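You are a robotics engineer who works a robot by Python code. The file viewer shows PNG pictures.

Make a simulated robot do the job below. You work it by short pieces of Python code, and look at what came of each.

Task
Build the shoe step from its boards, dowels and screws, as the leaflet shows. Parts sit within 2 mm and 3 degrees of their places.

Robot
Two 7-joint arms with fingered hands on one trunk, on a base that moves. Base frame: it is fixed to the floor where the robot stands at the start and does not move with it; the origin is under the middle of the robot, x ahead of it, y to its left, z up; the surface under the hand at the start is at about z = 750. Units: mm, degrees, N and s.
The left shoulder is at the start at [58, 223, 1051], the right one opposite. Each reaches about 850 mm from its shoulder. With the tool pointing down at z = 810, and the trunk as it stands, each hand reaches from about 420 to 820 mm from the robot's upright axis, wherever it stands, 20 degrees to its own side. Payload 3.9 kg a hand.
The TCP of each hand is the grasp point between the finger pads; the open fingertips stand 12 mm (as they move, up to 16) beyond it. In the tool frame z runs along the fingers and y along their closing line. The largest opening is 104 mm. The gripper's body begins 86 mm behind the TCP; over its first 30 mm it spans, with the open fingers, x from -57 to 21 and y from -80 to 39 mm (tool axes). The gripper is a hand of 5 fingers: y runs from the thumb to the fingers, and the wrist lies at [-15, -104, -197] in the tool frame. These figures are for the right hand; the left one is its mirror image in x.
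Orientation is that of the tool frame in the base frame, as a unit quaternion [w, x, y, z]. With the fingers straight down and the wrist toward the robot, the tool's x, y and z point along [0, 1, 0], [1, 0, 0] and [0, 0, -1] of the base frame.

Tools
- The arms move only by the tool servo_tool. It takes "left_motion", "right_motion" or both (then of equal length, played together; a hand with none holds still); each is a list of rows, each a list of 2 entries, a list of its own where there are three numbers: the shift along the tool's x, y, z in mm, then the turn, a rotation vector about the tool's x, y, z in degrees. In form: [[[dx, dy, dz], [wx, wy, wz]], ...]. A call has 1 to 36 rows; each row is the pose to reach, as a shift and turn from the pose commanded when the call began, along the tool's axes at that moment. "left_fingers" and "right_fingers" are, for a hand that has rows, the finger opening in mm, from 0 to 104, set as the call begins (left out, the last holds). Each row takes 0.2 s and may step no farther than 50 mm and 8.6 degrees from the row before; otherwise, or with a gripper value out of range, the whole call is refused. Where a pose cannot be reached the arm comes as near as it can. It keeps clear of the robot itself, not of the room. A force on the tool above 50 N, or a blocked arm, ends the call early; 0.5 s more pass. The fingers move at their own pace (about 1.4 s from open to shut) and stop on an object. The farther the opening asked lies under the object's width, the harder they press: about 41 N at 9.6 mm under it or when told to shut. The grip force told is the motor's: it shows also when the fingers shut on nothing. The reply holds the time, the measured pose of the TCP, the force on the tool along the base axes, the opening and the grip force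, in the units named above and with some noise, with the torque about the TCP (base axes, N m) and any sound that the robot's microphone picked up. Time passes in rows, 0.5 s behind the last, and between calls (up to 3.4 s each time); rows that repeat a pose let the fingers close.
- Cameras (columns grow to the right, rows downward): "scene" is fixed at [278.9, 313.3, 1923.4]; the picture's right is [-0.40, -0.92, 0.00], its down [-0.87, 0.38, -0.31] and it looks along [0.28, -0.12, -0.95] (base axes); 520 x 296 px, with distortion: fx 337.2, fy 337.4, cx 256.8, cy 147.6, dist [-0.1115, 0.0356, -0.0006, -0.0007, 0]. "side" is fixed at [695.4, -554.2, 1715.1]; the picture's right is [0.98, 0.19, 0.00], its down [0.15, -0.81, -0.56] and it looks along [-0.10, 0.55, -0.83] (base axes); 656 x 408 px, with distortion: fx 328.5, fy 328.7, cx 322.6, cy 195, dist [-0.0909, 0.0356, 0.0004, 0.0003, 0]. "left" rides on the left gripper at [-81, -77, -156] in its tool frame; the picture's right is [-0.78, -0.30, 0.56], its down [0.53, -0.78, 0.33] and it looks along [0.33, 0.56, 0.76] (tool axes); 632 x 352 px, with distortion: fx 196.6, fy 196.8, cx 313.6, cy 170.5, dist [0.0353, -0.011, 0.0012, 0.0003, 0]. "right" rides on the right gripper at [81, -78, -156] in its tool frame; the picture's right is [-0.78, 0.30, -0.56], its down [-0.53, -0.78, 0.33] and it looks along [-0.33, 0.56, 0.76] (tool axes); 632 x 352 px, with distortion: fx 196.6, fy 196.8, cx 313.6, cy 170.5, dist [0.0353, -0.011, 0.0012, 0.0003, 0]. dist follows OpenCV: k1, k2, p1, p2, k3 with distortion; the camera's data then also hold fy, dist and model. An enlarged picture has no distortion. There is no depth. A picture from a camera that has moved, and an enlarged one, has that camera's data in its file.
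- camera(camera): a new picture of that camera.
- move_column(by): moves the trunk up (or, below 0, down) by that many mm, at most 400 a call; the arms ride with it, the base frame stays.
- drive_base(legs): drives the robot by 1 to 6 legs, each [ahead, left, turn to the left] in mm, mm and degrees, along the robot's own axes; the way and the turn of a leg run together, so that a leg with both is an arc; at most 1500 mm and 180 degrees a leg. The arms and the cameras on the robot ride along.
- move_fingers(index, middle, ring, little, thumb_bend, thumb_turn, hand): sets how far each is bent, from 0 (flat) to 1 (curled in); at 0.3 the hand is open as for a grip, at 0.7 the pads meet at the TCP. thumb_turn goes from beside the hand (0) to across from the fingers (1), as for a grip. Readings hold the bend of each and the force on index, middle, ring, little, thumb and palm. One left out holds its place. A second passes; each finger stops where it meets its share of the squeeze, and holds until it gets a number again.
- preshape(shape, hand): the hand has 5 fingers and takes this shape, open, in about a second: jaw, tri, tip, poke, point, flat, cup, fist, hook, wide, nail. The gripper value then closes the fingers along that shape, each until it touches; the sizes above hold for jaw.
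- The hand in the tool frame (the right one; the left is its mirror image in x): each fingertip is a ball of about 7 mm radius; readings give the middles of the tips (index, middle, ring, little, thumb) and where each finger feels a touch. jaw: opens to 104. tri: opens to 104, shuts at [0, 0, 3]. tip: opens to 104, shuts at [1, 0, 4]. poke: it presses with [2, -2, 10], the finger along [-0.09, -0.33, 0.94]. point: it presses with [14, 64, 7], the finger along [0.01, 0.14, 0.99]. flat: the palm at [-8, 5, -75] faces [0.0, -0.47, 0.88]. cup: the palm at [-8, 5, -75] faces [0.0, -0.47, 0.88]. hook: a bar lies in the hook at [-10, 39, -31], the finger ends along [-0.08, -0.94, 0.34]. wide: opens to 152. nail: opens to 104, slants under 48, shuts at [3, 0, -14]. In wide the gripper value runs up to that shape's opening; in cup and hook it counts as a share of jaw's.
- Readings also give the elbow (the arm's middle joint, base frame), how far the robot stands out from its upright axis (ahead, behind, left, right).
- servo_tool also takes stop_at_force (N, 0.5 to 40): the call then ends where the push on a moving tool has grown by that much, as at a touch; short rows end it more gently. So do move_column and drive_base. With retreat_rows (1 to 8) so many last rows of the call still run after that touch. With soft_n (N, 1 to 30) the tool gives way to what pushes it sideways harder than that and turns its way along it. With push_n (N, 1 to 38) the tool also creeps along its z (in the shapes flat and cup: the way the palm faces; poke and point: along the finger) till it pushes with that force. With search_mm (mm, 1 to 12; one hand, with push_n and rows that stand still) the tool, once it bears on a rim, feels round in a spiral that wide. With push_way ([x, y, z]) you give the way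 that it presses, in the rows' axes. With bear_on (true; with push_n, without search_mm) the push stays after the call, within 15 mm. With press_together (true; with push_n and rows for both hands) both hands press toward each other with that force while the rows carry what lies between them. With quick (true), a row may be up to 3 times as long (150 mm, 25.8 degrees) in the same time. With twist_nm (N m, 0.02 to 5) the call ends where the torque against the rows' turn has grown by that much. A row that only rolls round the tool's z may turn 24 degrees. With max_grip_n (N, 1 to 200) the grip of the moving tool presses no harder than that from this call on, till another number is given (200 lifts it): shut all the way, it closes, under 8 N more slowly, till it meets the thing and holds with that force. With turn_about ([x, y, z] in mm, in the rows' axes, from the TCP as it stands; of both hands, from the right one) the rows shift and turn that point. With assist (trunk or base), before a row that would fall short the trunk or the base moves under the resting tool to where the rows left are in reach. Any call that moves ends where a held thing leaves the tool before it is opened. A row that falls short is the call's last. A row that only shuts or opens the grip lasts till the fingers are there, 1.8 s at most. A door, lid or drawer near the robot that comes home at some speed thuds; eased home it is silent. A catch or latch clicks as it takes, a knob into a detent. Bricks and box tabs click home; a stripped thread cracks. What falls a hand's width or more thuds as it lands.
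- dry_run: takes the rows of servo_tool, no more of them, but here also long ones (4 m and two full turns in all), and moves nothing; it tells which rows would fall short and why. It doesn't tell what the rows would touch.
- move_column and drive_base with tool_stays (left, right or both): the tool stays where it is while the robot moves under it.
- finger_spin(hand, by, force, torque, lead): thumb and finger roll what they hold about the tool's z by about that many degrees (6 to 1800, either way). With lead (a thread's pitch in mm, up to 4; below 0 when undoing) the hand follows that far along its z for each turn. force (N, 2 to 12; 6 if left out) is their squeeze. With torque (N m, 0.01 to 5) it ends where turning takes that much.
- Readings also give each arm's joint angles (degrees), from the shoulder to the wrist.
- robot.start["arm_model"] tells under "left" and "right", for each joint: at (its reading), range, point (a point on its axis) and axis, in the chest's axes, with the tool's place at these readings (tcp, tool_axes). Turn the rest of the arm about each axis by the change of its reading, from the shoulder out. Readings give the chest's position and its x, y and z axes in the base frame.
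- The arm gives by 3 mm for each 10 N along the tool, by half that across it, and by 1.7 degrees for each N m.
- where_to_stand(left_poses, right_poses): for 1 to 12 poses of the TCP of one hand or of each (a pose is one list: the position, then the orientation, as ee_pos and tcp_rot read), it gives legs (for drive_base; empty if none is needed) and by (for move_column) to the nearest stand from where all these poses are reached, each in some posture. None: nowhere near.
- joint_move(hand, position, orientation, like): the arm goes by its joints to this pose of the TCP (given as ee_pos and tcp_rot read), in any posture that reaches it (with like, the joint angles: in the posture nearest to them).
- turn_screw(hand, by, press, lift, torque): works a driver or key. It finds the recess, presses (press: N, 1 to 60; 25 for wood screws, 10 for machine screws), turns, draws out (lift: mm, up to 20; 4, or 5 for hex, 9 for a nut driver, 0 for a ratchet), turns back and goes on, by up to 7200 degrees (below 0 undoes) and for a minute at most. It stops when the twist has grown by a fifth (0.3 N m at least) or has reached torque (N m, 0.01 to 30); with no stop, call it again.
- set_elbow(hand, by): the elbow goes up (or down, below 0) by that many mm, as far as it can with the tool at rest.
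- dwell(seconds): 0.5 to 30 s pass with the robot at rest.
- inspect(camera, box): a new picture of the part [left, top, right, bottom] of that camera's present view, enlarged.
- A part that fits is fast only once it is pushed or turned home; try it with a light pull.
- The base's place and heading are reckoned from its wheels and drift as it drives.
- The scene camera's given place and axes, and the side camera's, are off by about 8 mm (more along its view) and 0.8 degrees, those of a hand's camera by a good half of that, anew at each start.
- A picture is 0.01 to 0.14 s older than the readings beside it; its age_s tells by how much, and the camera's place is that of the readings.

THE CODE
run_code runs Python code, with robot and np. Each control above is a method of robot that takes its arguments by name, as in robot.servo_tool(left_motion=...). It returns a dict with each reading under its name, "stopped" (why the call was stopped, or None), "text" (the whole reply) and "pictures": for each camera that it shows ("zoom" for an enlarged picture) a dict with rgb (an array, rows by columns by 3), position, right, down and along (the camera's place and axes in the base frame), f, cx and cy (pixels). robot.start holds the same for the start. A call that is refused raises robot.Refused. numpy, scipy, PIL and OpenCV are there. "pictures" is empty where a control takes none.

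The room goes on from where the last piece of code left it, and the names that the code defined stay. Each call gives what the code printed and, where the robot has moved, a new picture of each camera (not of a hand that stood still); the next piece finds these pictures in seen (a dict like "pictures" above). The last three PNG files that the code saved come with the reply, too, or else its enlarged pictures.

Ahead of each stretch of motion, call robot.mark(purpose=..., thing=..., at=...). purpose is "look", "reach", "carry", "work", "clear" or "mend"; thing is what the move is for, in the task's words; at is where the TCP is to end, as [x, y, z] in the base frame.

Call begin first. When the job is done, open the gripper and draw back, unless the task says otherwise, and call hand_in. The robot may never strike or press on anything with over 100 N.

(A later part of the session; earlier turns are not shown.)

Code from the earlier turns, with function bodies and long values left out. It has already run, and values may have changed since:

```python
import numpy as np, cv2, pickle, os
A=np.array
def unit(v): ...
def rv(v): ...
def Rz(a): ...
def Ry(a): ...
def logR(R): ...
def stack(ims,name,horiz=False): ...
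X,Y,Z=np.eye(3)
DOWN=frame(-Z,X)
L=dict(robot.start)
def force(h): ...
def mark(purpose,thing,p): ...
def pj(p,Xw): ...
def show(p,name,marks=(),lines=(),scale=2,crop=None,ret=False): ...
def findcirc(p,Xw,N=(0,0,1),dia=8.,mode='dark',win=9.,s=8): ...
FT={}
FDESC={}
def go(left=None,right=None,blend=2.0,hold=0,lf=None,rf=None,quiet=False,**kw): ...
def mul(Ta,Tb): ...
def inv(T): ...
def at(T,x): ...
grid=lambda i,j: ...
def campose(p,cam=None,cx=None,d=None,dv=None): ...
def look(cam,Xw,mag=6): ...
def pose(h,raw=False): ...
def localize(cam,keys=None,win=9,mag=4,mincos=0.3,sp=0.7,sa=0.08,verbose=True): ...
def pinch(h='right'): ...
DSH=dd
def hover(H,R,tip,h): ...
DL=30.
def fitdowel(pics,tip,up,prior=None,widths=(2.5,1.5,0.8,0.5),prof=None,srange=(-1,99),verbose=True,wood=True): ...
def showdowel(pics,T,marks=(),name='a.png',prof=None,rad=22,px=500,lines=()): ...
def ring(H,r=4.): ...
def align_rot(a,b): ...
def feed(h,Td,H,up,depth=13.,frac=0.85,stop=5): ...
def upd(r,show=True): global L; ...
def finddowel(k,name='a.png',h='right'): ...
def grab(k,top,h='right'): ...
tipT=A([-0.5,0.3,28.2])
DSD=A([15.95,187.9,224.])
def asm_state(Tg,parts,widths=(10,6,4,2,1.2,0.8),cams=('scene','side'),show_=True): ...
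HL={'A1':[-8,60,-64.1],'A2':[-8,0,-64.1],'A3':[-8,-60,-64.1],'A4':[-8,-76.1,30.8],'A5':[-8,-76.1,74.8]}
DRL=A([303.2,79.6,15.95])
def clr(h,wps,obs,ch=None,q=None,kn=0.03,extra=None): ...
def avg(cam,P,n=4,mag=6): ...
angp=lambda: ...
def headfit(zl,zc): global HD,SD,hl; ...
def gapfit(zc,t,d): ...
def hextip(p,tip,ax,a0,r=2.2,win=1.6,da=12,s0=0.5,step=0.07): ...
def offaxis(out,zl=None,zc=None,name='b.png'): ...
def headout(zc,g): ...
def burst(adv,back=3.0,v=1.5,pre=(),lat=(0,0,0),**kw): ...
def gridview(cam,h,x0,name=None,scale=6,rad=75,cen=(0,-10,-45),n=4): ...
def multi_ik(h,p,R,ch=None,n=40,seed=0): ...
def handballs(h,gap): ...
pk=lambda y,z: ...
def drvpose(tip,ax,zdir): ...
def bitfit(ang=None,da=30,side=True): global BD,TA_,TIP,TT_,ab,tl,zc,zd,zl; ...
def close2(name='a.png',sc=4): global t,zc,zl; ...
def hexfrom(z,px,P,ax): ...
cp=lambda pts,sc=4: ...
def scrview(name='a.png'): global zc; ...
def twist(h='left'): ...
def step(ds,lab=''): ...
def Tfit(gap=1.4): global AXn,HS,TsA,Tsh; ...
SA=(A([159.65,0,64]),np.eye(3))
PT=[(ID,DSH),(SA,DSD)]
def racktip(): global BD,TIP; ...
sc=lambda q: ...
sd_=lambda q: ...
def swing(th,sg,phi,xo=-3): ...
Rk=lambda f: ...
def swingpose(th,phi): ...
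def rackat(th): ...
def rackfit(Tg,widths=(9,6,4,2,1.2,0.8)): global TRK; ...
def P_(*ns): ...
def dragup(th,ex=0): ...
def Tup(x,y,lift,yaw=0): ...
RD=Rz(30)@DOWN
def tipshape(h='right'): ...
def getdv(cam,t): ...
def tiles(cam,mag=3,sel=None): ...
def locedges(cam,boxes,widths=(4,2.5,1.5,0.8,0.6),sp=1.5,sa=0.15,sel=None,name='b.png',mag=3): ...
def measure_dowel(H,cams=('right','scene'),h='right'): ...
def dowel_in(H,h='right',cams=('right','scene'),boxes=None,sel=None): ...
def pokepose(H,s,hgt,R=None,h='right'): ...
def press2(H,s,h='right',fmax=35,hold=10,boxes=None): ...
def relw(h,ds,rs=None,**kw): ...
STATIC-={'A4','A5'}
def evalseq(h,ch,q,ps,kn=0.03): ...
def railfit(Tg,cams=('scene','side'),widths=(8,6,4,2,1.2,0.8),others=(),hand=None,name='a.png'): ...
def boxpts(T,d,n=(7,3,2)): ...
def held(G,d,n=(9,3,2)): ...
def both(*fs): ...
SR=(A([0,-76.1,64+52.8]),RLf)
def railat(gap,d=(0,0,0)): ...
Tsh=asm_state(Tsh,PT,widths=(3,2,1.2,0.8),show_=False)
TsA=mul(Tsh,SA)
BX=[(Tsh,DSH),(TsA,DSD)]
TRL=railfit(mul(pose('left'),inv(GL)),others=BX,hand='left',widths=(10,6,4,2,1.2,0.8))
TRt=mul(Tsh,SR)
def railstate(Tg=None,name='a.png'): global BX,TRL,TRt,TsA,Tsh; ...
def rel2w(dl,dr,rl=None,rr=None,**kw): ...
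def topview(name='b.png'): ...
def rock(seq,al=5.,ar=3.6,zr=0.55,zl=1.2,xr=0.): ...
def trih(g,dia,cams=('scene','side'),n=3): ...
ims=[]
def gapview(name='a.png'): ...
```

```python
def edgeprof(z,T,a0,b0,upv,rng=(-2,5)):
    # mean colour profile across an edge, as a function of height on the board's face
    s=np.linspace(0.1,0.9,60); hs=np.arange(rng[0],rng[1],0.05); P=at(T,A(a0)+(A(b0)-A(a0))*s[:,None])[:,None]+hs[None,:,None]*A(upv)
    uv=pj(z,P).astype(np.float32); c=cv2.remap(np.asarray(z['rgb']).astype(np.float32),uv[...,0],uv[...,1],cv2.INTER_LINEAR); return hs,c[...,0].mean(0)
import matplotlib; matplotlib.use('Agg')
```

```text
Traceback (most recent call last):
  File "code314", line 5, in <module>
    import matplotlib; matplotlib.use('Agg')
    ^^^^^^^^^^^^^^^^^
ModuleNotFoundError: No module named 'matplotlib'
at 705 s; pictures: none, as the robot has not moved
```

```python
def edgeprof(z,T,a0,b0,upv,rng=(-2,4)):
    s=np.linspace(0.1,0.9,60); hs=np.arange(rng[0],rng[1],0.2); P=at(T,A(a0,float)+(A(b0,float)-A(a0,float))*s[:,None])[:,None]+hs[None,:,None]*A(upv)
    uv=pj(z,P).astype(np.float32); c=cv2.remap(np.asarray(z['rgb']).astype(np.float32),uv[...,0],uv[...,1],cv2.INTER_LINEAR); return hs,c[...,0].mean(0)
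z1=avg('left',at(TRt,[-151.6,0,8]),3,6); z2=avg('left',at(Tsh,[151.6,-60,8]),3,6)
hs,a=edgeprof(z1,TRt,[-151.6,-25,8],[-151.6,0,8],Z); _,a2=edgeprof(z1,TRt,[-151.6,0,8],[-151.6,25,8],Z); _,b_=edgeprof(z2,Tsh,[151.6,-85,8],[151.6,-45,8],Z)
for r_ in zip(hs,a,a2,b_): print(np.round(r_,1))
stack([show(z1,None,scale=1.2),show(z2,None,scale=1.2)],'a.png',True)
```

```text
[ -2.  116.  116.7 135. ]
[ -1.8 116.5 116.6 133.3]
[ -1.6 116.7 116.8 130.9]
[ -1.4 116.7 117.  128. ]
[ -1.2 115.7 117.3 124.5]
[ -1.  113.1 116.3 120.2]
[ -0.8 110.4 112.3 114.2]
[ -0.6 103.  107.8 105.2]
[-0.4 89.5 96.1 94.7]
[-0.2 77.8 79.3 86.9]
[-0.  68.7 67.8 76.7]
[ 0.2 63.3 61.5 52.8]
[ 0.4 64.8 61.5 52.2]
[ 0.6 68.5 63.8 62.2]
[ 0.8 71.6 65.7 72.5]
[ 1.  87.6 86.  79.9]
[ 1.2 64.7 65.6 83.2]
[ 1.4 64.1 72.  83.8]
[ 1.6 73.7 82.  84.1]
[ 1.8 79.7 90.4 85.1]
[  2.   88.4 101.5  87.6]
[  2.2  94.7 105.5  92.4]
[  2.4  96.3 106.3  99.6]
[  2.6  95.9 106.2 107.9]
[  2.8  95.9 106.1 113.3]
[  3.   96.2 106.1 114.9]
[  3.2  95.7 106.  115.1]
[  3.4  95.7 106.  115.2]
[  3.6  96.  105.9 115.3]
[  3.8  96.  106.1 115.4]
at 705 s; pictures: a.png
```

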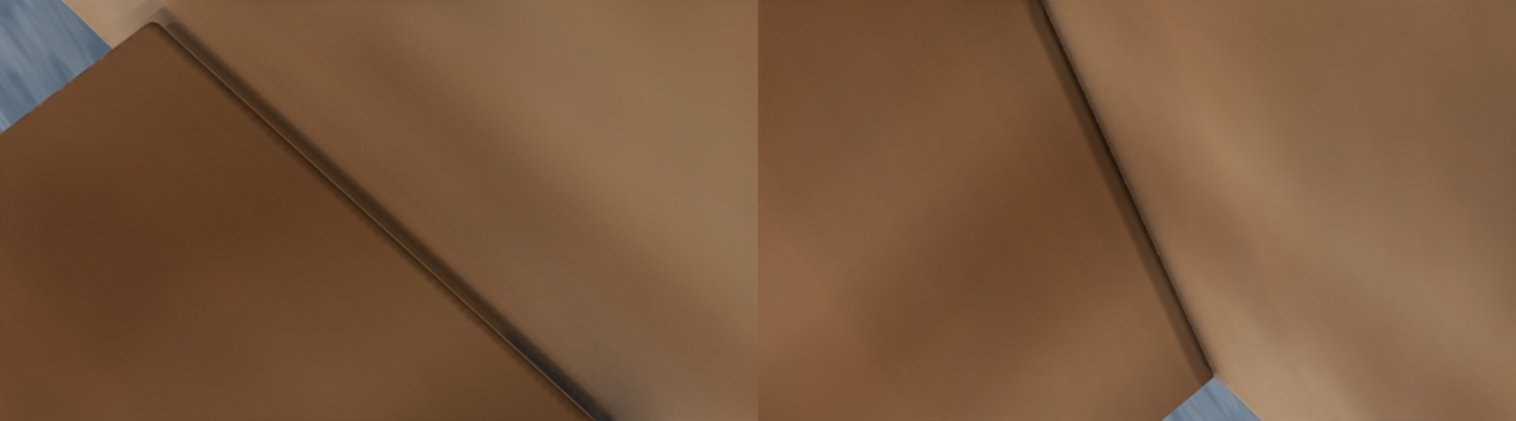

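```python
def rock2(seq,al=5.,ar=3.6,zr=0.05,zl=0.8):
    dl=[];dr=[];prev=0
    for j,s in enumerate(seq):
        for f in (0.5,1,1):
            y=prev+(s-prev)*f; k=j+f; dl.append((0,al*y,-zl*k)); dr.append((0,ar*y,-zr*k))
        prev=s
    return rel2w(dl,dr)
r=rock2([-1.1,1.1,-1.1,1.1,-0.9,0.7,0],zr=0.03,zl=0.6)
gapview()
z1=avg('left',at(TRt,[-151.6,0,8]),3,6); z2=avg('left',at(Tsh,[151.6,-60,8]),3,6)
hs,a=edgeprof(z1,TRt,[-151.6,-25,8],[-151.6,0,8],Z,(-1,2)); _,a2=edgeprof(z1,TRt,[-151.6,0,8],[-151.6,25,8],Z,(-1,2)); _,b_=edgeprof(z2,Tsh,[151.6,-85,8],[151.6,-45,8],Z,(-1,2))
for r_ in zip(hs,a,a2,b_): print(np.round(r_,1))
```

```text
t=709.6 stopped=None | left joints allow a turn about the tool's z of: [170.0, -190.0] | right joints allow a turn about the tool's z of: [110.0, -120.0] | stops so far: 1, the hardest at 52 N
  L [529.2 398.5 887.1] z [1.   0.   0.01] y [ 0.   -1.   -0.03] F [ 0.8  0.1 20.8] M [-0.43  0.    0.05] gap 60.6 grip 40.8 q [ 47  57 -85 110 -78 -30  44]
  R [ 529.4  393.1 1075.9] z [ 0.3   0.22 -0.93] y [0.76 0.53 0.38] F [-1.  -0.1 44.9] M [ 0.45 -0.31  0.03] gap 0.1 grip 0.0 q [ 83   8 -70  97  38 -70  51]
asm [373.76 476.21 804.32] sd [0.14 0.08 0.08 0.01 0.01 0.03] [('left', 38, 38), ('left', 40, 40), ('left', 21, 21), ('left', 53, 52), ('left', 43, 31), ('left', 72, 62), ('left', 0, 0), ('left', 0, 0), ('left', 0, 0)]
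  dv [-0.11  2.01  0.3   0.08  0.   -0.02]
rail top hole seen at [ 0.23 -0.01  0.  ] 0.08
[ -1.  115.5 119.2 120.4]
[ -0.8 109.8 113.6 114.6]
[ -0.6 101.2 105.3 105.7]
[-0.4 89.8 93.4 95. ]
[-0.2 78.1 79.4 85.8]
[-0.  71.8 70.4 66.5]
[ 0.2 90.1 89.2 50.4]
[ 0.4 61.7 59.6 54.4]
[ 0.6 54.4 53.1 62.9]
[ 0.8 51.7 52.4 71.4]
[ 1.  55.7 61.9 76.6]
[ 1.2 66.9 78.8 79.7]
[ 1.4 78.9 92.6 80.9]
[ 1.6 86.8 98.2 81. ]
[  1.8  89.6 103.3  81.7]
at 710 s; pictures: scene, left, side, a.png
```

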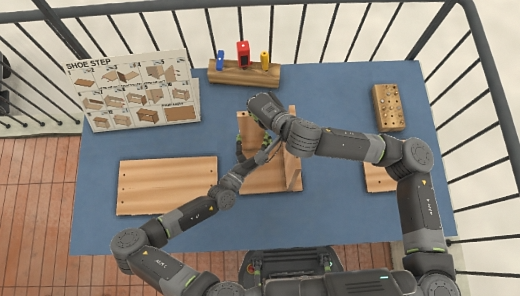

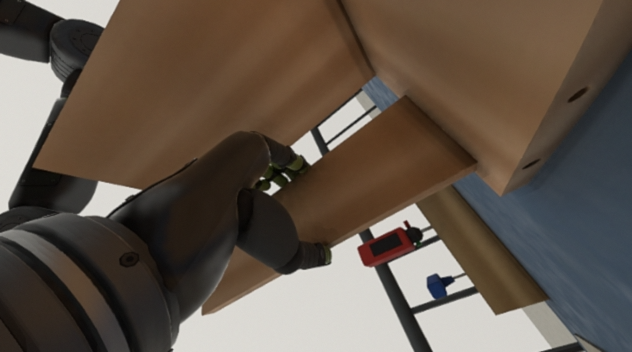

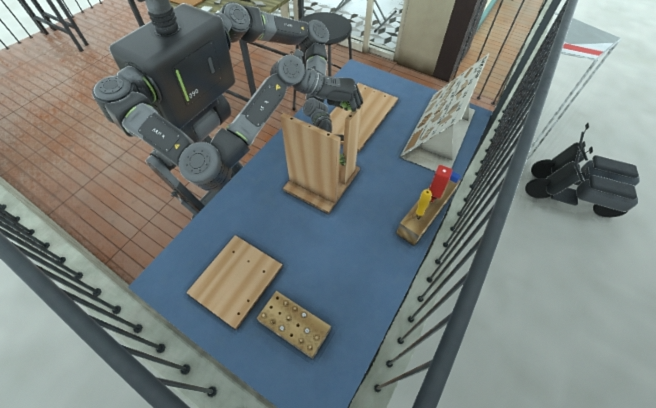

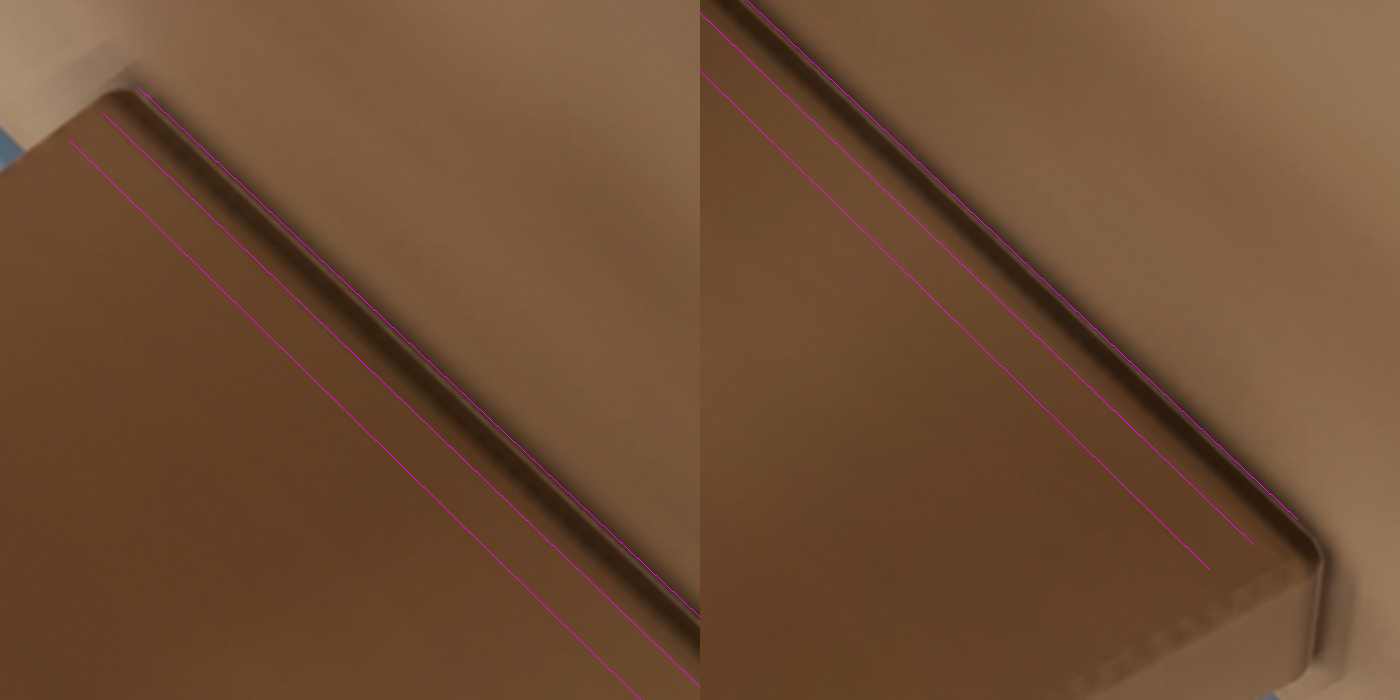

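```python
k=(1,2); g=grid(*k)+[0,0,4.8]
mark('clear','rail',pose('right')[0]+[0,0,30])
r=rel2w([(0,0,4),(0,0,8),(0,0,11),(0,0,12)],[(0,0,12),(0,0,28),(0,-4,44),(-4,-16,58)])
TRL=TRt; BX=[(Tsh,DSH),(TsA,DSD),(TRL,DRL)]
ws=[(A([520,230,1130]),Rz(33)@Ry(-12)@DOWN),(A([560,60,1060]),RD),(g+[-12,25,130],RD),(g+[0,0,70],RD)]
clr('right',ws+[(g,RD)],{'shelf':(Tsh,DSH),'rail':(TRL,DRL)},extra=tipshape())
mark('reach','dowel',g)
r=go(right=ws)
r=upd(robot.preshape(shape='tip',hand='right'),False)
r=go(right=[(g+[0,0,21],RD,9)],rf=18,hold=3)
localize('right',keys=['S1','S2','S3']); top=finddowel(k); print(at(inv(pose('right')),top),force('left'))
```

```text
t=711.7 stopped=None | left joints allow a turn about the tool's z of: [170.0, -210.0] | right joints allow a turn about the tool's z of: [110.0, -120.0] | stops so far: 1, the hardest at 52 N
  L [529.1 398.1 889.6] z [ 1. -0. -0.] y [-0.   -1.   -0.04] F [-2.7 -1.5  8.7] M [-0.26 -0.06  0.16] gap 60.9 grip 41.4 q [ 47  58 -85 111 -74 -30  41]
  R [ 530.9  379.  1101.5] z [ 0.27  0.18 -0.94] y [0.77 0.54 0.33] F [-0.1  0.1 -0.1] M [0.   0.04 0.03] gap 0.1 grip 0.1 q [ 87   8 -67  96  44 -74  48]
  err 0.0 marg 31 {'shelf': 32, 'rail': 15} rail 97 end [ 62  49 -62  55  94 -50 -38]
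t=716.6 stopped=None | right joints allow a turn about the tool's z of: [150.0, -30.0] | stops so far: 1, the hardest at 52 N
  R [ 619.8 -163.7  880.4] z [ 0.  0. -1.] y [0.87 0.5  0.  ] F [ 0.4 -0.7  0.1] M [0.01 0.01 0.01] gap 0.1 grip 0.1 q [ 64  52 -54  61  87 -60 -32]
t=720.4 stopped=None | right joints allow a turn about the tool's z of: [140.0, -30.0] | stops so far: 1, the hardest at 52 N
  R [ 619.4 -160.1  831. ] z [-0.   -0.01 -1.  ] y [ 0.86  0.51 -0.  ] F [ 0.3 -1.3 -0.4] M [-0.    0.03  0.  ] gap 19.1 grip 0.0 q [ 60  49 -53  57  87 -56 -36]
  loc right ['S1', 'S2'] dv [ 0.78 -0.43 -0.31  0.02  0.05  0.01] rms 0.02 max 0.03
  dowel (1, 2) top off [-0.37  0.62  0.01] up [-0.07  0.03  1.  ]
[ 0.84 -0.8  21.62] [-2.47  1.94  9.3 ]
at 720 s; pictures: scene, right, side, a.png
```

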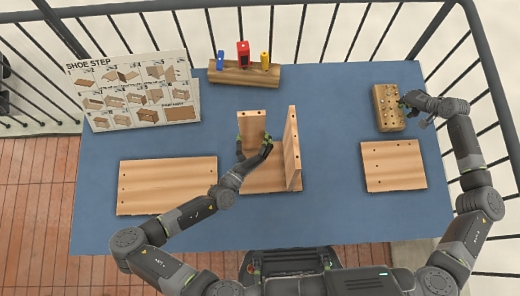

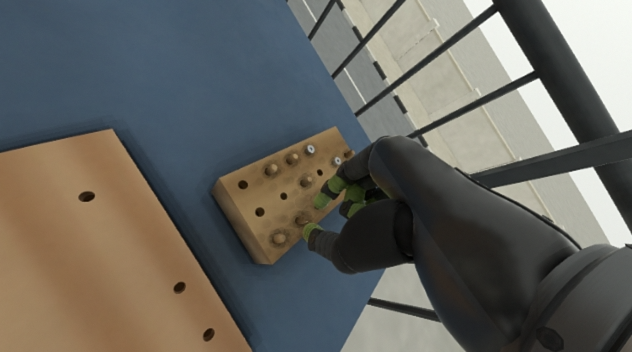

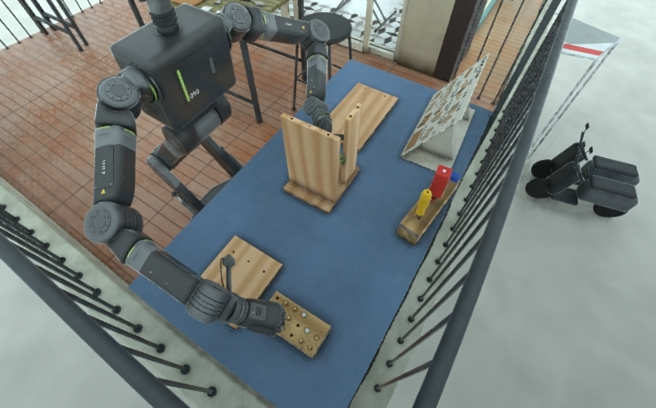

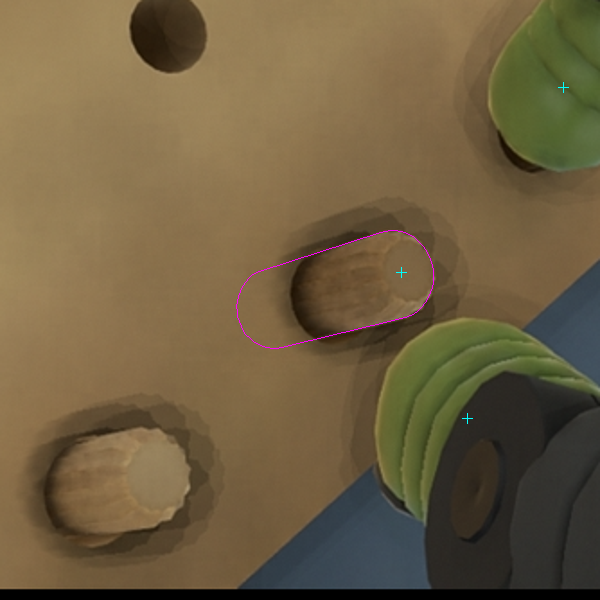

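```python
Tsh=asm_state(Tsh,PT,widths=(3,2,1.2,0.8),show_=False); TsA=mul(Tsh,SA); TRt=mul(Tsh,SR)
HT={}
for nm,g_ in (('R2',at(TRt,[151.6,22,0])),('R1',at(TRt,[151.6,-22,0])),('Hb',at(Tsh,[-151.6,-60,0])),('Hf',at(Tsh,[-151.6,60,0]))):
    t_=trih(g_,8.7); HT[nm]=t_[0]; print(nm,t_[0].round(2),(t_[0]-g_).round(2),t_[1]); FT[nm]=t_[0].copy(); FDESC[nm]=('dark',8.7,(0,0,1))
g_=at(Tsh,[-151.6,0,0]); t_=trih(g_,5.2); print('pilot',t_); 
TRL=railfit(TRt,others=BX[:2],widths=(3,2,1.2,0.8),name=None); print(logR(TRL[1]@TRt[1].T).round(2),(TRL[0]-TRt[0]).round(2))
BX=[(Tsh,DSH),(TsA,DSD),(TRt,DRL)]
def carry_dowel(H,via,R=None,off=(0,0,0)):
    R=RD if R is None else R
    hv=hover(H,R,tipT,8)+A(off,float); mark('carry','dowel',hv); p,R0=pose('right',True)
    ws=[(p+[0,0,24],R0,7),(p+[0,0,46],R0,16)]+[(A(v,float),R) for v in via]+[(hv+[0,-25,40],R),(hv+[0,0,12],R,20),(hv,R,10)]
    clr('right',ws,{'b%d'%i:b for i,b in enumerate(BX)},extra=both(tipshape(),lambda P:[(at(P,tipT),4)]))
    return go(right=ws,hold=3)
ok=grab(k,top); print(ok, L['right_finger_gap'],L['right_grasp_force'])
if ok:
    H=HT['R2']; r=carry_dowel(H,[(560,60,1040),(530,220,1140)])
    locedges('right',BX); Td=measure_dowel(H,cams=('right','side'))
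```

```text
asm [460.86 278.49 918.  ] sd [0.01 0.01 0.02 0.   0.01 0.01] [('scene', 478, 457), ('side', 546, 429)]
R2 [ 536.27  417.98 1069.48] [ 0.34  0.2  -0.18] [0.07, 0.09]
R1 [ 536.59  374.11 1069.42] [ 0.33  0.32 -0.22] [0.06, 0.07]
Hb [ 520.89  278.84 1069.53] [ 0.04 -0.03 -0.07] [0.03, 0.03]
Hf [ 400.79  278.   1069.62] [-0.07  0.02  0.02] [0.04, 0.05]
pilot (array([ 460.83,  278.44, 1069.57]), [0.04, 0.07])
asm [536.03 396.16 917.68] sd [0.03 0.03 0.08 0.02 0.01 0.03] [('scene', 175, 127), ('side', 263, 174)]
[0.06 0.1  0.17] [-0.07  0.31 -0.37]
  aim error [-0.47 -0.18  0.28] F [-0.2 -0.6 -0.1]
  tips [[1.9, 7.7, 4.1], [-0.7, -9.7, 2.2]] touch [[1.0, 4.2, 4.2], [0.2, -3.5, 3.0]] axis [[0.0, 0.3], [0.8, 0.5]] F 5.3 5.4
True 5.2 6.6
  err 0.0 marg 17 {'b0': 40, 'b1': 294, 'b2': 4} rail 99 end [103  -6 -78  67  70 -77  44]
t=730.3 stopped=None | right joints allow a turn about the tool's z of: [50.0, -70.0] | stops so far: 1, the hardest at 52 N
  R [ 537.7  416.8 1106.9] z [-0.  0. -1.] y [0.87 0.5  0.  ] F [0.9 0.5 0.3] M [-0.04  0.    0.02] gap 6.1 grip 5.7 q [106  -5 -82  67  74 -74  45]
asm [ 435.37  454.91 1252.91] sd [0.09 0.06 0.04 0.01 0.01 0.02] [('right', 0, 0), ('right', 0, 0), ('right', 0, 0), ('right', 0, 0), ('right', 137, 100), ('right', 0, 0), ('right', 54, 51), ('right', 272, 200), ('right', 0, 0)]
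  dv [ 1.53 -0.27 -0.29  0.09  0.01 -0.1 ]
  tips [[1.9, 7.7, 4.1], [1.3, -8.3, 3.1]] touch [[1.1, 4.5, 2.3], [0.5, -4.0, 2.9]] axis [[0.1, 0.6], [-0.2, -0.1]] F 5.4 5.3
dowel tip [ 538.04  415.77 1077.53] up [ 0.01 -0.01  1.  ] sd [0.07 0.06 0.06 0.22 0.27] [('right', 66, 29), ('side', 93, 57)]
  tip in tool [-0.3 -1.1 30.6] top [-0.5 -0.9  0.6] hole-tip [-1.77  2.22 -8.05]
at 730 s; pictures: scene, right, side, b.png, a.png
```

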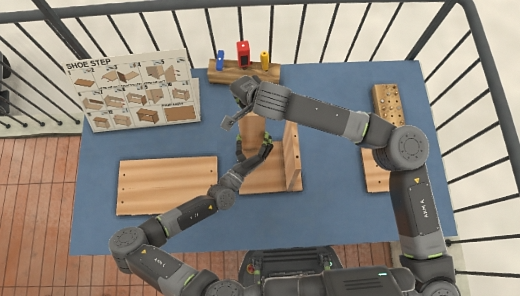

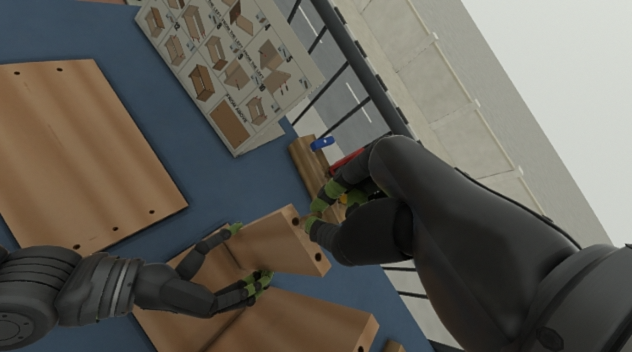

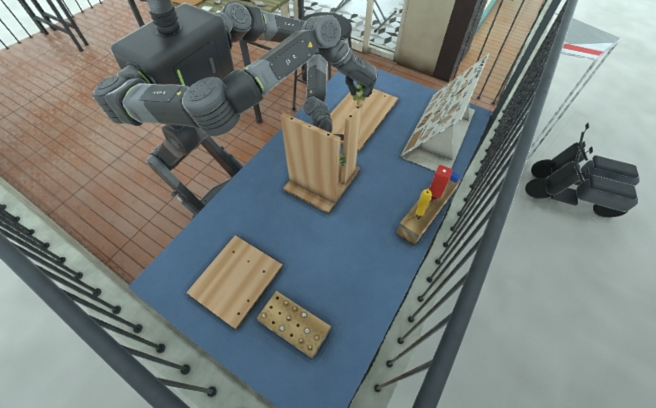

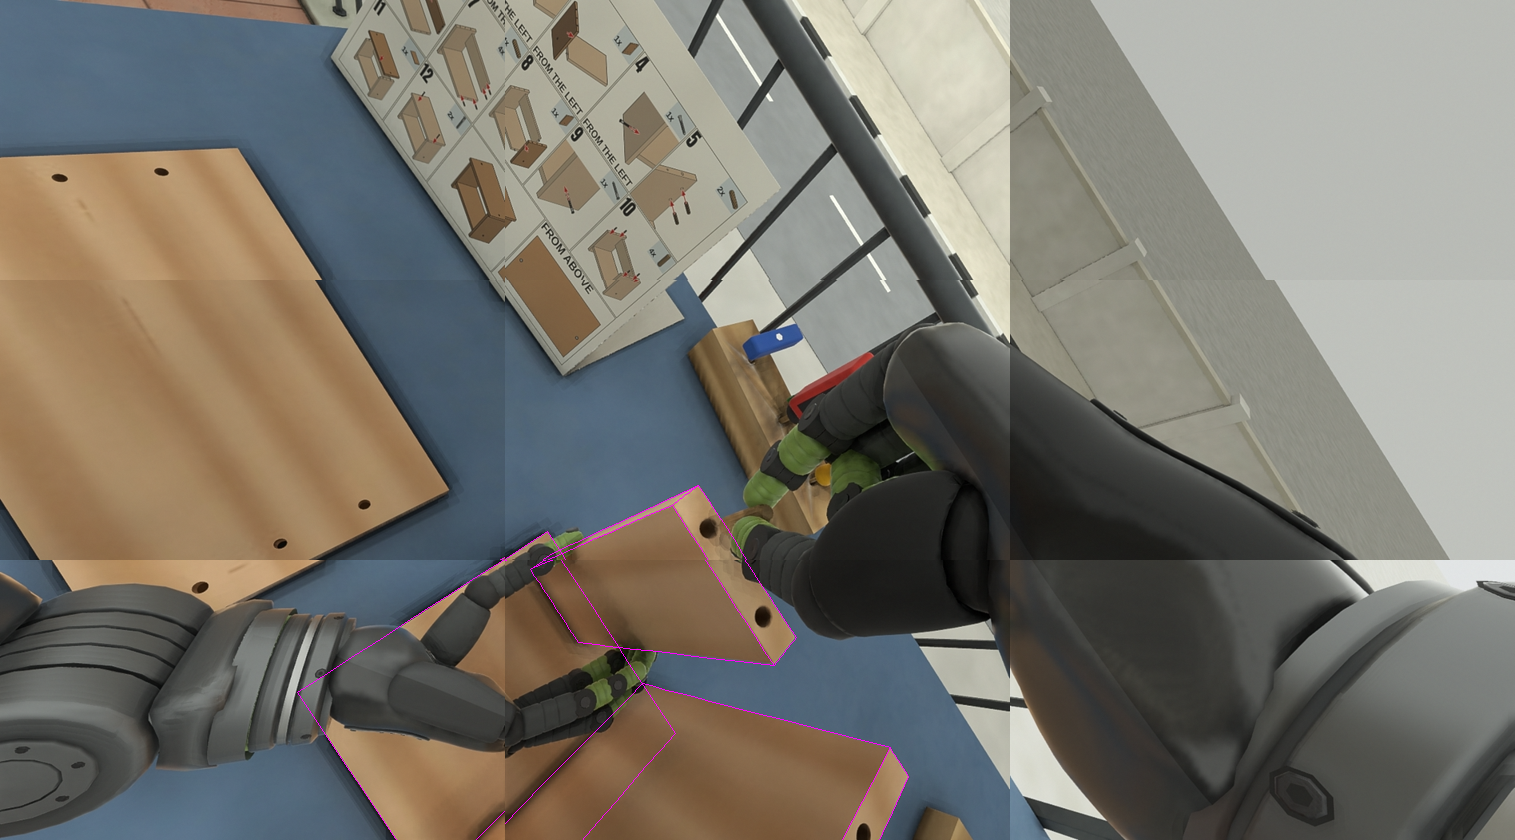

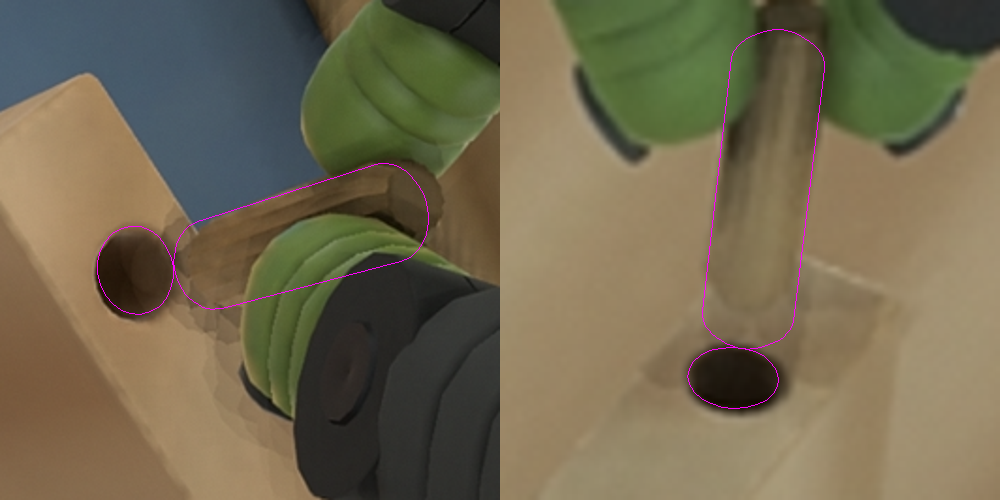

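```python
def measure_dowel(H,cams=('right','side'),h='right',tip0=None,widths=(2.0,1.2,0.8,0.5),sz=0.25,n=2):
    p,R=pose(h); tip0=A([0.3,-0.5,27.2]) if tip0 is None else A(tip0,float); tp=at((p,R),tip0); zs=[avg(c,tp+[0,0,8],n,6) for c in cams]
    ax=pinch(h); tp_=A(L[h+'_fingertips']); xy=np.mean(list(ax)+[(tp_[0,:2]+tp_[4,:2])/2],0); g0=at((p,R),[xy[0],xy[1],tip0[2]-24.7])
    Td=fitdowel(zs,tp,-R[:,2],widths=widths,prior=lambda t:(at(t,[0,0,DL-5.3])-g0)/A([0.9,0.9,sz]))
    print('  tip in tool',at(inv((p,R)),Td[0]).round(1),'top',at(inv((p,R)),at(Td,[0,0,DL])).round(1),'hole-tip',(H-Td[0]).round(2))
    showdowel(zs,Td,lines=[ring(H)],rad=26,px=560); return Td
Td=measure_dowel(H)
```

```text
tips [[1.9, 7.7, 4.1], [1.3, -8.3, 3.1]] touch [[1.1, 4.5, 2.3], [0.5, -4.0, 2.9]] axis [[0.1, 0.6], [-0.2, -0.1]] F 5.4 5.3
dowel tip [ 537.79  416.07 1081.18] up [-0.02  0.    1.  ] sd [0.06 0.07 0.07 0.28 0.22] [('right', 68, 31), ('side', 90, 58)]
  tip in tool [ 0.1 -1.1 27. ] top [ 0.5 -1.5 -3. ] hole-tip [ -1.52   1.92 -11.7 ]
at 730 s; pictures: a.png
```

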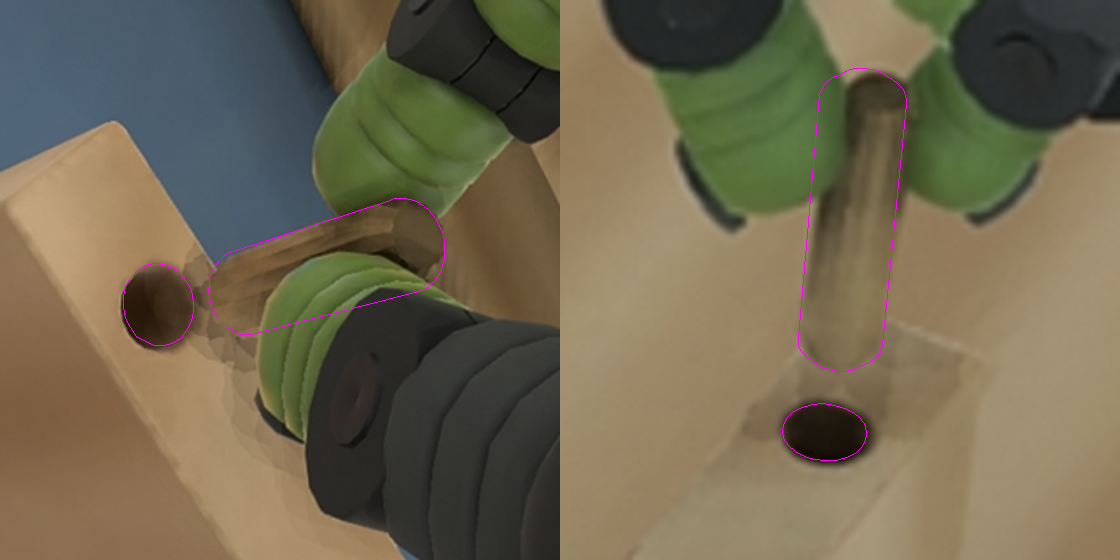

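```python
def feed2(Td,H,depth=9,stop=3.2,cams=('right','side'),h='right',frac=0.8):
    mark('work','dowel',H+[0,0,20]); tn=at(inv(pose(h)),Td[0]); off=pose(h)[0]-pose(h,True)[0]
    feed(h,Td,H,Z,depth=depth,stop=stop,frac=frac)
    locedges(h,BX,name=None,widths=(3,2,1.2,0.8)); p,R=pose(h); e=at((p,R),tn)-H; print('tip by pose',e.round(1)); pinch(h)
    zs=[look(c,H+[0,0,10],6) for c in cams]; showdowel(zs,(H+[0,0,e[2]],np.eye(3)),lines=[ring(H)],rad=26,px=560); return e
e=feed2(Td,H)
```

```text
t=732.2 stopped=stopped in row 7 (right hand): the force on the tool changed by as much as was asked; the commanded pose now lies on the row's line, as far along as the tool got | right joints allow a turn about the tool's z of: [50.0, -70.0] | stops so far: 1, the hardest at 52 N | stopped in row 7 (right hand): the force on the tool changed by as much as was asked; the commanded pose now lies on the row's line, as far along as the tool got
  R [ 536.3  417.8 1091.6] z [-0.02  0.   -1.  ] y [ 0.87  0.5  -0.01] F [-0.2  0.2 -1.6] M [-0.01 -0.   -0.01] gap 6.5 grip 6.1 q [106  -5 -85  68  76 -72  46]
asm [ 436.25  454.94 1239.76] sd [0.11 0.05 0.04 0.01 0.01 0.02] [('right', 0, 0), ('right', 0, 0), ('right', 0, 0), ('right', 0, 0), ('right', 140, 103), ('right', 0, 0), ('right', 56, 38), ('right', 258, 136), ('right', 0, 0)]
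  dv [ 0.63 -0.87  0.17  0.14 -0.05 -0.21]
tip by pose [-0.3  0.2 -4.3]
  tips [[2.1, 7.3, 2.9], [0.4, -9.7, 2.4]] touch [[1.4, 2.6, 3.0], [-0.3, -3.3, 1.7]] axis [[0.8, -1.4], [-0.7, 0.7]] F 5.3 5.7
at 732 s; pictures: scene, right, side, a.png
```

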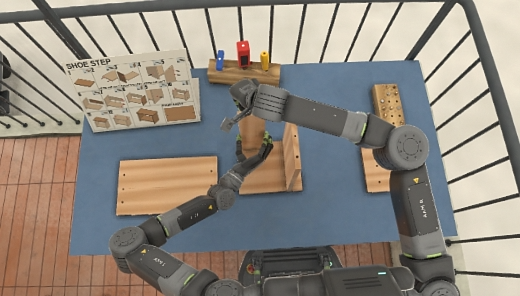

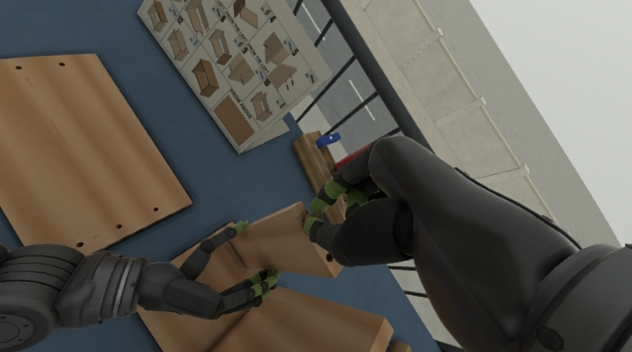

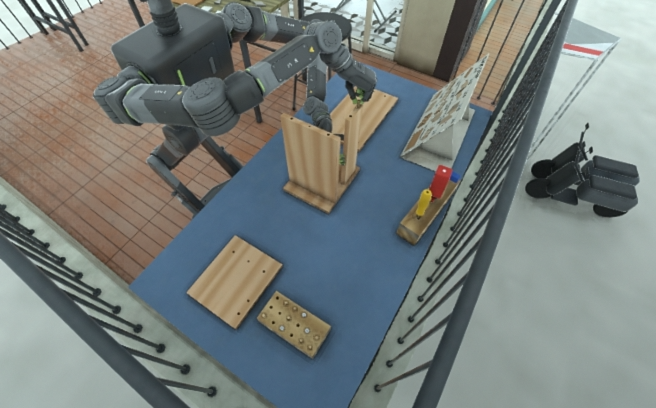

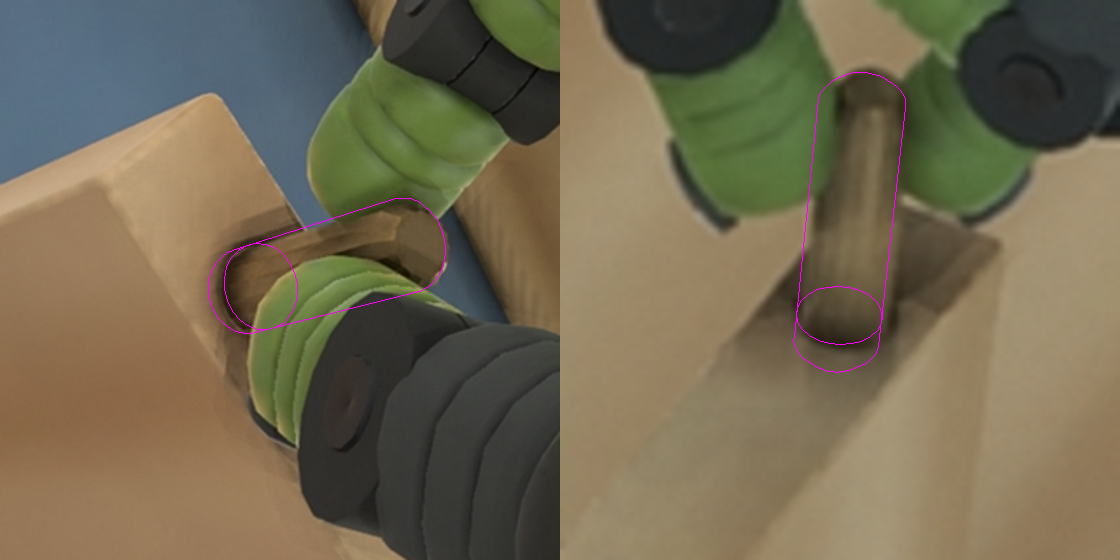

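```python
def next_dowel(k,via,H,via2=None,R=None,cams=('right','side'),off=(0,0,0)):
    global top,Td
    R=RD if R is None else R
    g=grid(*k)+[0,0,4.8]; p,R0=pose('right',True)
    ws=[(p+[0,0,1],R0,0.5),(p+[0,0,26],R0,13)]+[(A(v,float),R) for v in via]+[(g+[-8,14,75],R),(g+[0,0,21],R,14)]
    clr('right',ws,{'b%d'%i:b for i,b in enumerate(BX)},extra=tipshape())
    mark('reach','dowel',g); r=go(right=ws,rf=18,hold=3)
    if r['stopped']: return False
    dv=localize('right',keys=[s_ for s_ in STATIC if s_[0] in 'SB']); top=finddowel(k,name='c.png')
    if dv is None or np.abs(top-g).max()>1.6: print('check'); return False
    ok=grab(k,top); print(ok, L['right_finger_gap'],L['right_grasp_force'])
    if not ok: return False
    r=carry_dowel(H,via2 or via[::-1],R,off)
    locedges('right',BX,name=None); Td=measure_dowel(H,cams=cams); return True
H=HT['R1']; next_dowel((0,2),[(530,230,1135),(555,60,1040)],H,via2=[(555,60,1040),(530,220,1140)],off=(-1,1.5,-2))
```

```text
err 0.0 marg 18 {'b0': 43, 'b1': 304, 'b2': 5} rail 93 end [ 68  59 -75  67 100 -45 -32]
t=740.1 stopped=None | right joints allow a turn about the tool's z of: [160.0, -50.0] | stops so far: 1, the hardest at 52 N
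  R [ 586.1 -159.2  830.1] z [-0.    0.01 -1.  ] y [0.87 0.5  0.  ] F [0.6 1.4 0. ] M [ 0.03 -0.01  0.02] gap 18.0 grip 0.2 q [ 71  59 -82  68 103 -43 -31]
  loc right ['B1', 'B4', 'S2', 'B5', 'S1', 'B2'] dv [ 1.59  0.05  0.68  0.02  0.03 -0.04] rms 0.03 max 0.07
  dowel (0, 2) top off [-0.91  0.88  0.  ] up [-0.1   0.04  0.99]
  aim error [-0.49 -0.2   0.32] F [ 0.8  0.4 -0.6]
  tips [[0.3, 8.8, 4.0], [-0.5, -9.5, 2.9]] touch [[0.0, 4.5, 4.2], [-0.2, -3.5, 3.0]] axis [[-0.3, 0.5], [-0.0, 0.5]] F 5.4 5.4
True 4.6 5.8
  err 0.0 marg 25 {'b0': 40, 'b1': 294, 'b2': 2} rail 92 end [105   2 -82  76  74 -75  47]
t=748.8 stopped=None | right joints allow a turn about the tool's z of: [70.0, -80.0] | stops so far: 1, the hardest at 52 N
  R [ 534.6  377.7 1102.3] z [ 0.01 -0.   -1.  ] y [0.86 0.5  0.  ] F [-0.2  0.8 -0.4] M [ 0.01 -0.01  0.  ] gap 4.2 grip 5.6 q [108   3 -86  77  77 -72  48]
asm [ 432.12  416.08 1248.39] sd [0.07 0.06 0.04 0.01 0.01 0.02] [('right', 0, 0), ('right', 0, 0), ('right', 0, 0), ('right', 0, 0), ('right', 157, 91), ('right', 0, 0), ('right', 55, 52), ('right', 268, 224), ('right', 0, 0)]
  dv [ 0.59  0.84 -0.32  0.33 -0.29 -0.59]
  tips [[0.3, 8.8, 4.0], [-0.5, -9.5, 2.9]] touch [[0.1, 4.2, 3.7], [0.3, -2.4, 3.1]] axis [[-0.1, 0.2], [0.7, 1.6]] F 5.0 4.9
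dowel tip [ 533.83  378.25 1075.09] up [-0.01 -0.04  1.  ] sd [0.05 0.06 0.06 0.2  0.2 ] [('right', 68, 33), ('side', 80, 41)]
  tip in tool [ 0.8 -0.5 27.3] top [-0.1 -1.4 -2.6] hole-tip [ 2.76 -4.15 -5.66]
at 749 s; pictures: scene, right, side, c.png, a.png
```

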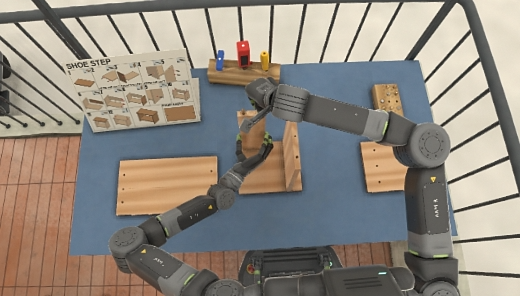

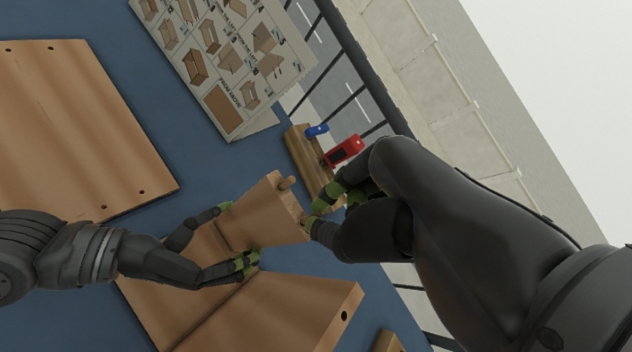

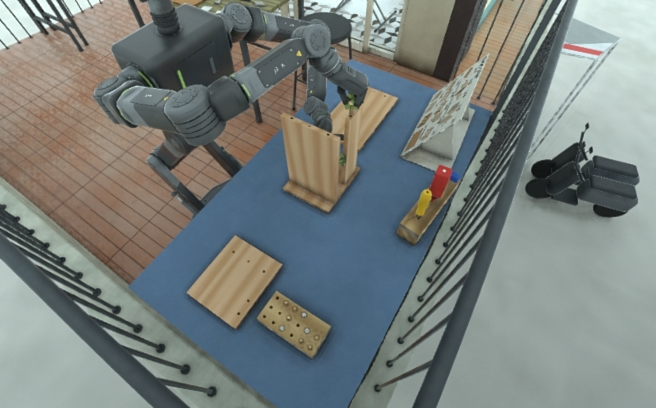

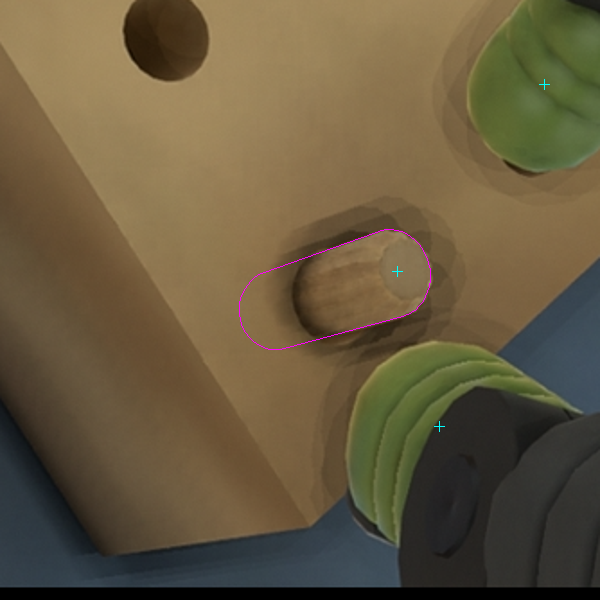

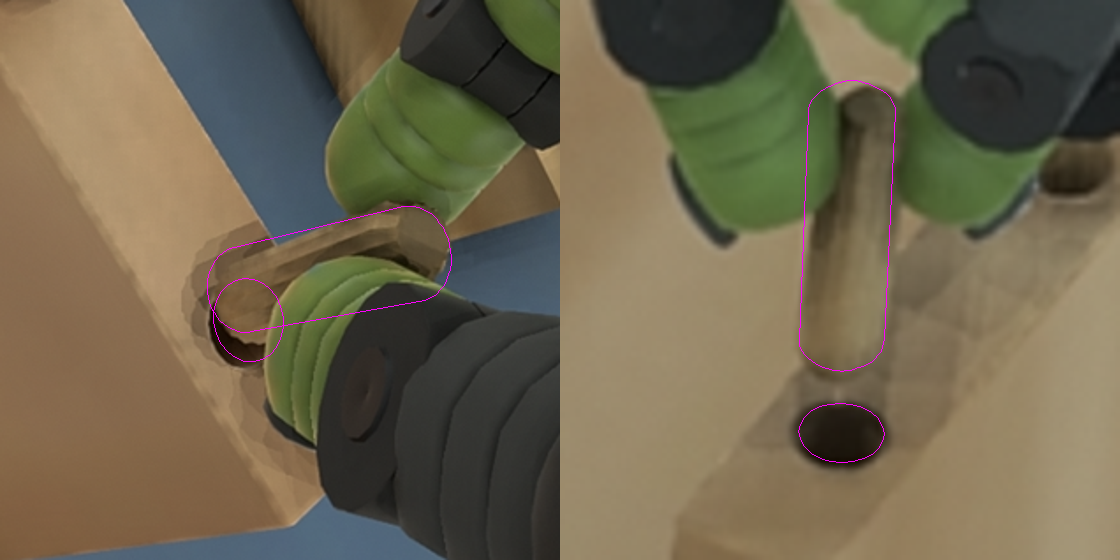

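```python
Td=measure_dowel(H,tip0=(-0.8,-0.8,27.3),widths=(0.7,0.5,0.4),n=3)
```

```text
tips [[0.3, 8.8, 4.0], [-0.5, -9.5, 2.9]] touch [[0.1, 4.2, 3.7], [0.3, -2.4, 3.1]] axis [[-0.1, 0.2], [0.7, 1.6]] F 5.0 4.9
dowel tip [ 534.18  377.1  1074.64] up [-0.02  0.01  1.  ] sd [0.05 0.07 0.06 0.22 0.21] [('right', 68, 36), ('side', 82, 44)]
  tip in tool [-0.4 -0.8 27.8] top [-0.  -1.1 -2.2] hole-tip [ 2.41 -2.99 -5.21]
at 749 s; pictures: a.png
```

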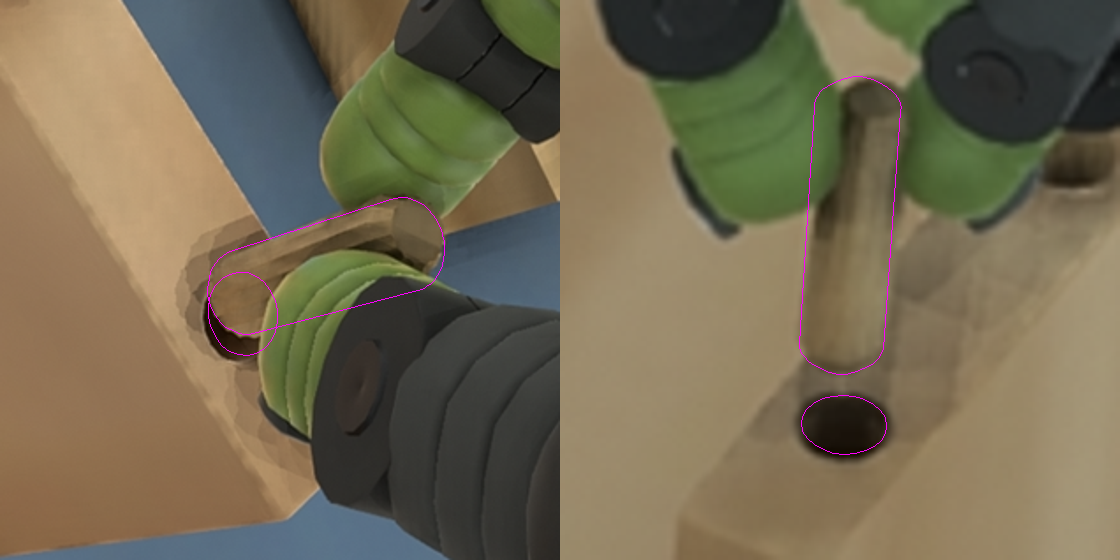

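```python
def feed(h,Td,H,up,depth=13.,frac=0.85,stop=5):
    p,R=pose(h); Q=rv(frac*logR(align_rot(Td[1][:,2],up))); up=unit(up)
    f=lambda z:(H+up*z+Q@(p-Td[0]),Q@R)
    z0=min(5.0,(Td[0]-H)@up)
    w=[f(z0)+(3.5,2.),f(z0-2)+(2.0,2.),f(-depth)+(3.5,2.)]
    return go(**{h:w},blend=1.0,stop_at_force=stop)
e=feed2(Td,H)
```

```text
t=750.8 stopped=stopped in row 7 (right hand): the force on the tool changed by as much as was asked; the commanded pose now lies on the row's line, as far along as the tool got | right joints allow a turn about the tool's z of: [70.0, -80.0] | stops so far: 1, the hardest at 52 N | stopped in row 7 (right hand): the force on the tool changed by as much as was asked; the commanded pose now lies on the row's line, as far along as the tool got
  R [ 536.6  374.9 1093.4] z [-0.01 -0.   -1.  ] y [ 0.86  0.5  -0.01] F [-1.4  0.4 -0.2] M [-0.01 -0.01 -0.02] gap 3.6 grip 6.2 q [107   3 -86  76  77 -72  47]
asm [ 436.93  414.81 1241.88] sd [0.06 0.06 0.04 0.01 0.01 0.01] [('right', 0, 0), ('right', 0, 0), ('right', 0, 0), ('right', 0, 0), ('right', 158, 120), ('right', 0, 0), ('right', 56, 52), ('right', 266, 169), ('right', 0, 0)]
  dv [ 1.08  1.89  0.11  0.44 -0.23 -0.59]
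tip by pose [-0.4 -0.7 -3.9]
  tips [[0.3, 8.8, 4.0], [-0.5, -9.5, 2.9]] touch [[0.1, 4.2, 3.7], [0.3, -2.1, 3.5]] axis [[-0.1, 0.2], [0.7, 1.9]] F 4.9 5.7
at 751 s; pictures: scene, right, side, a.png
```

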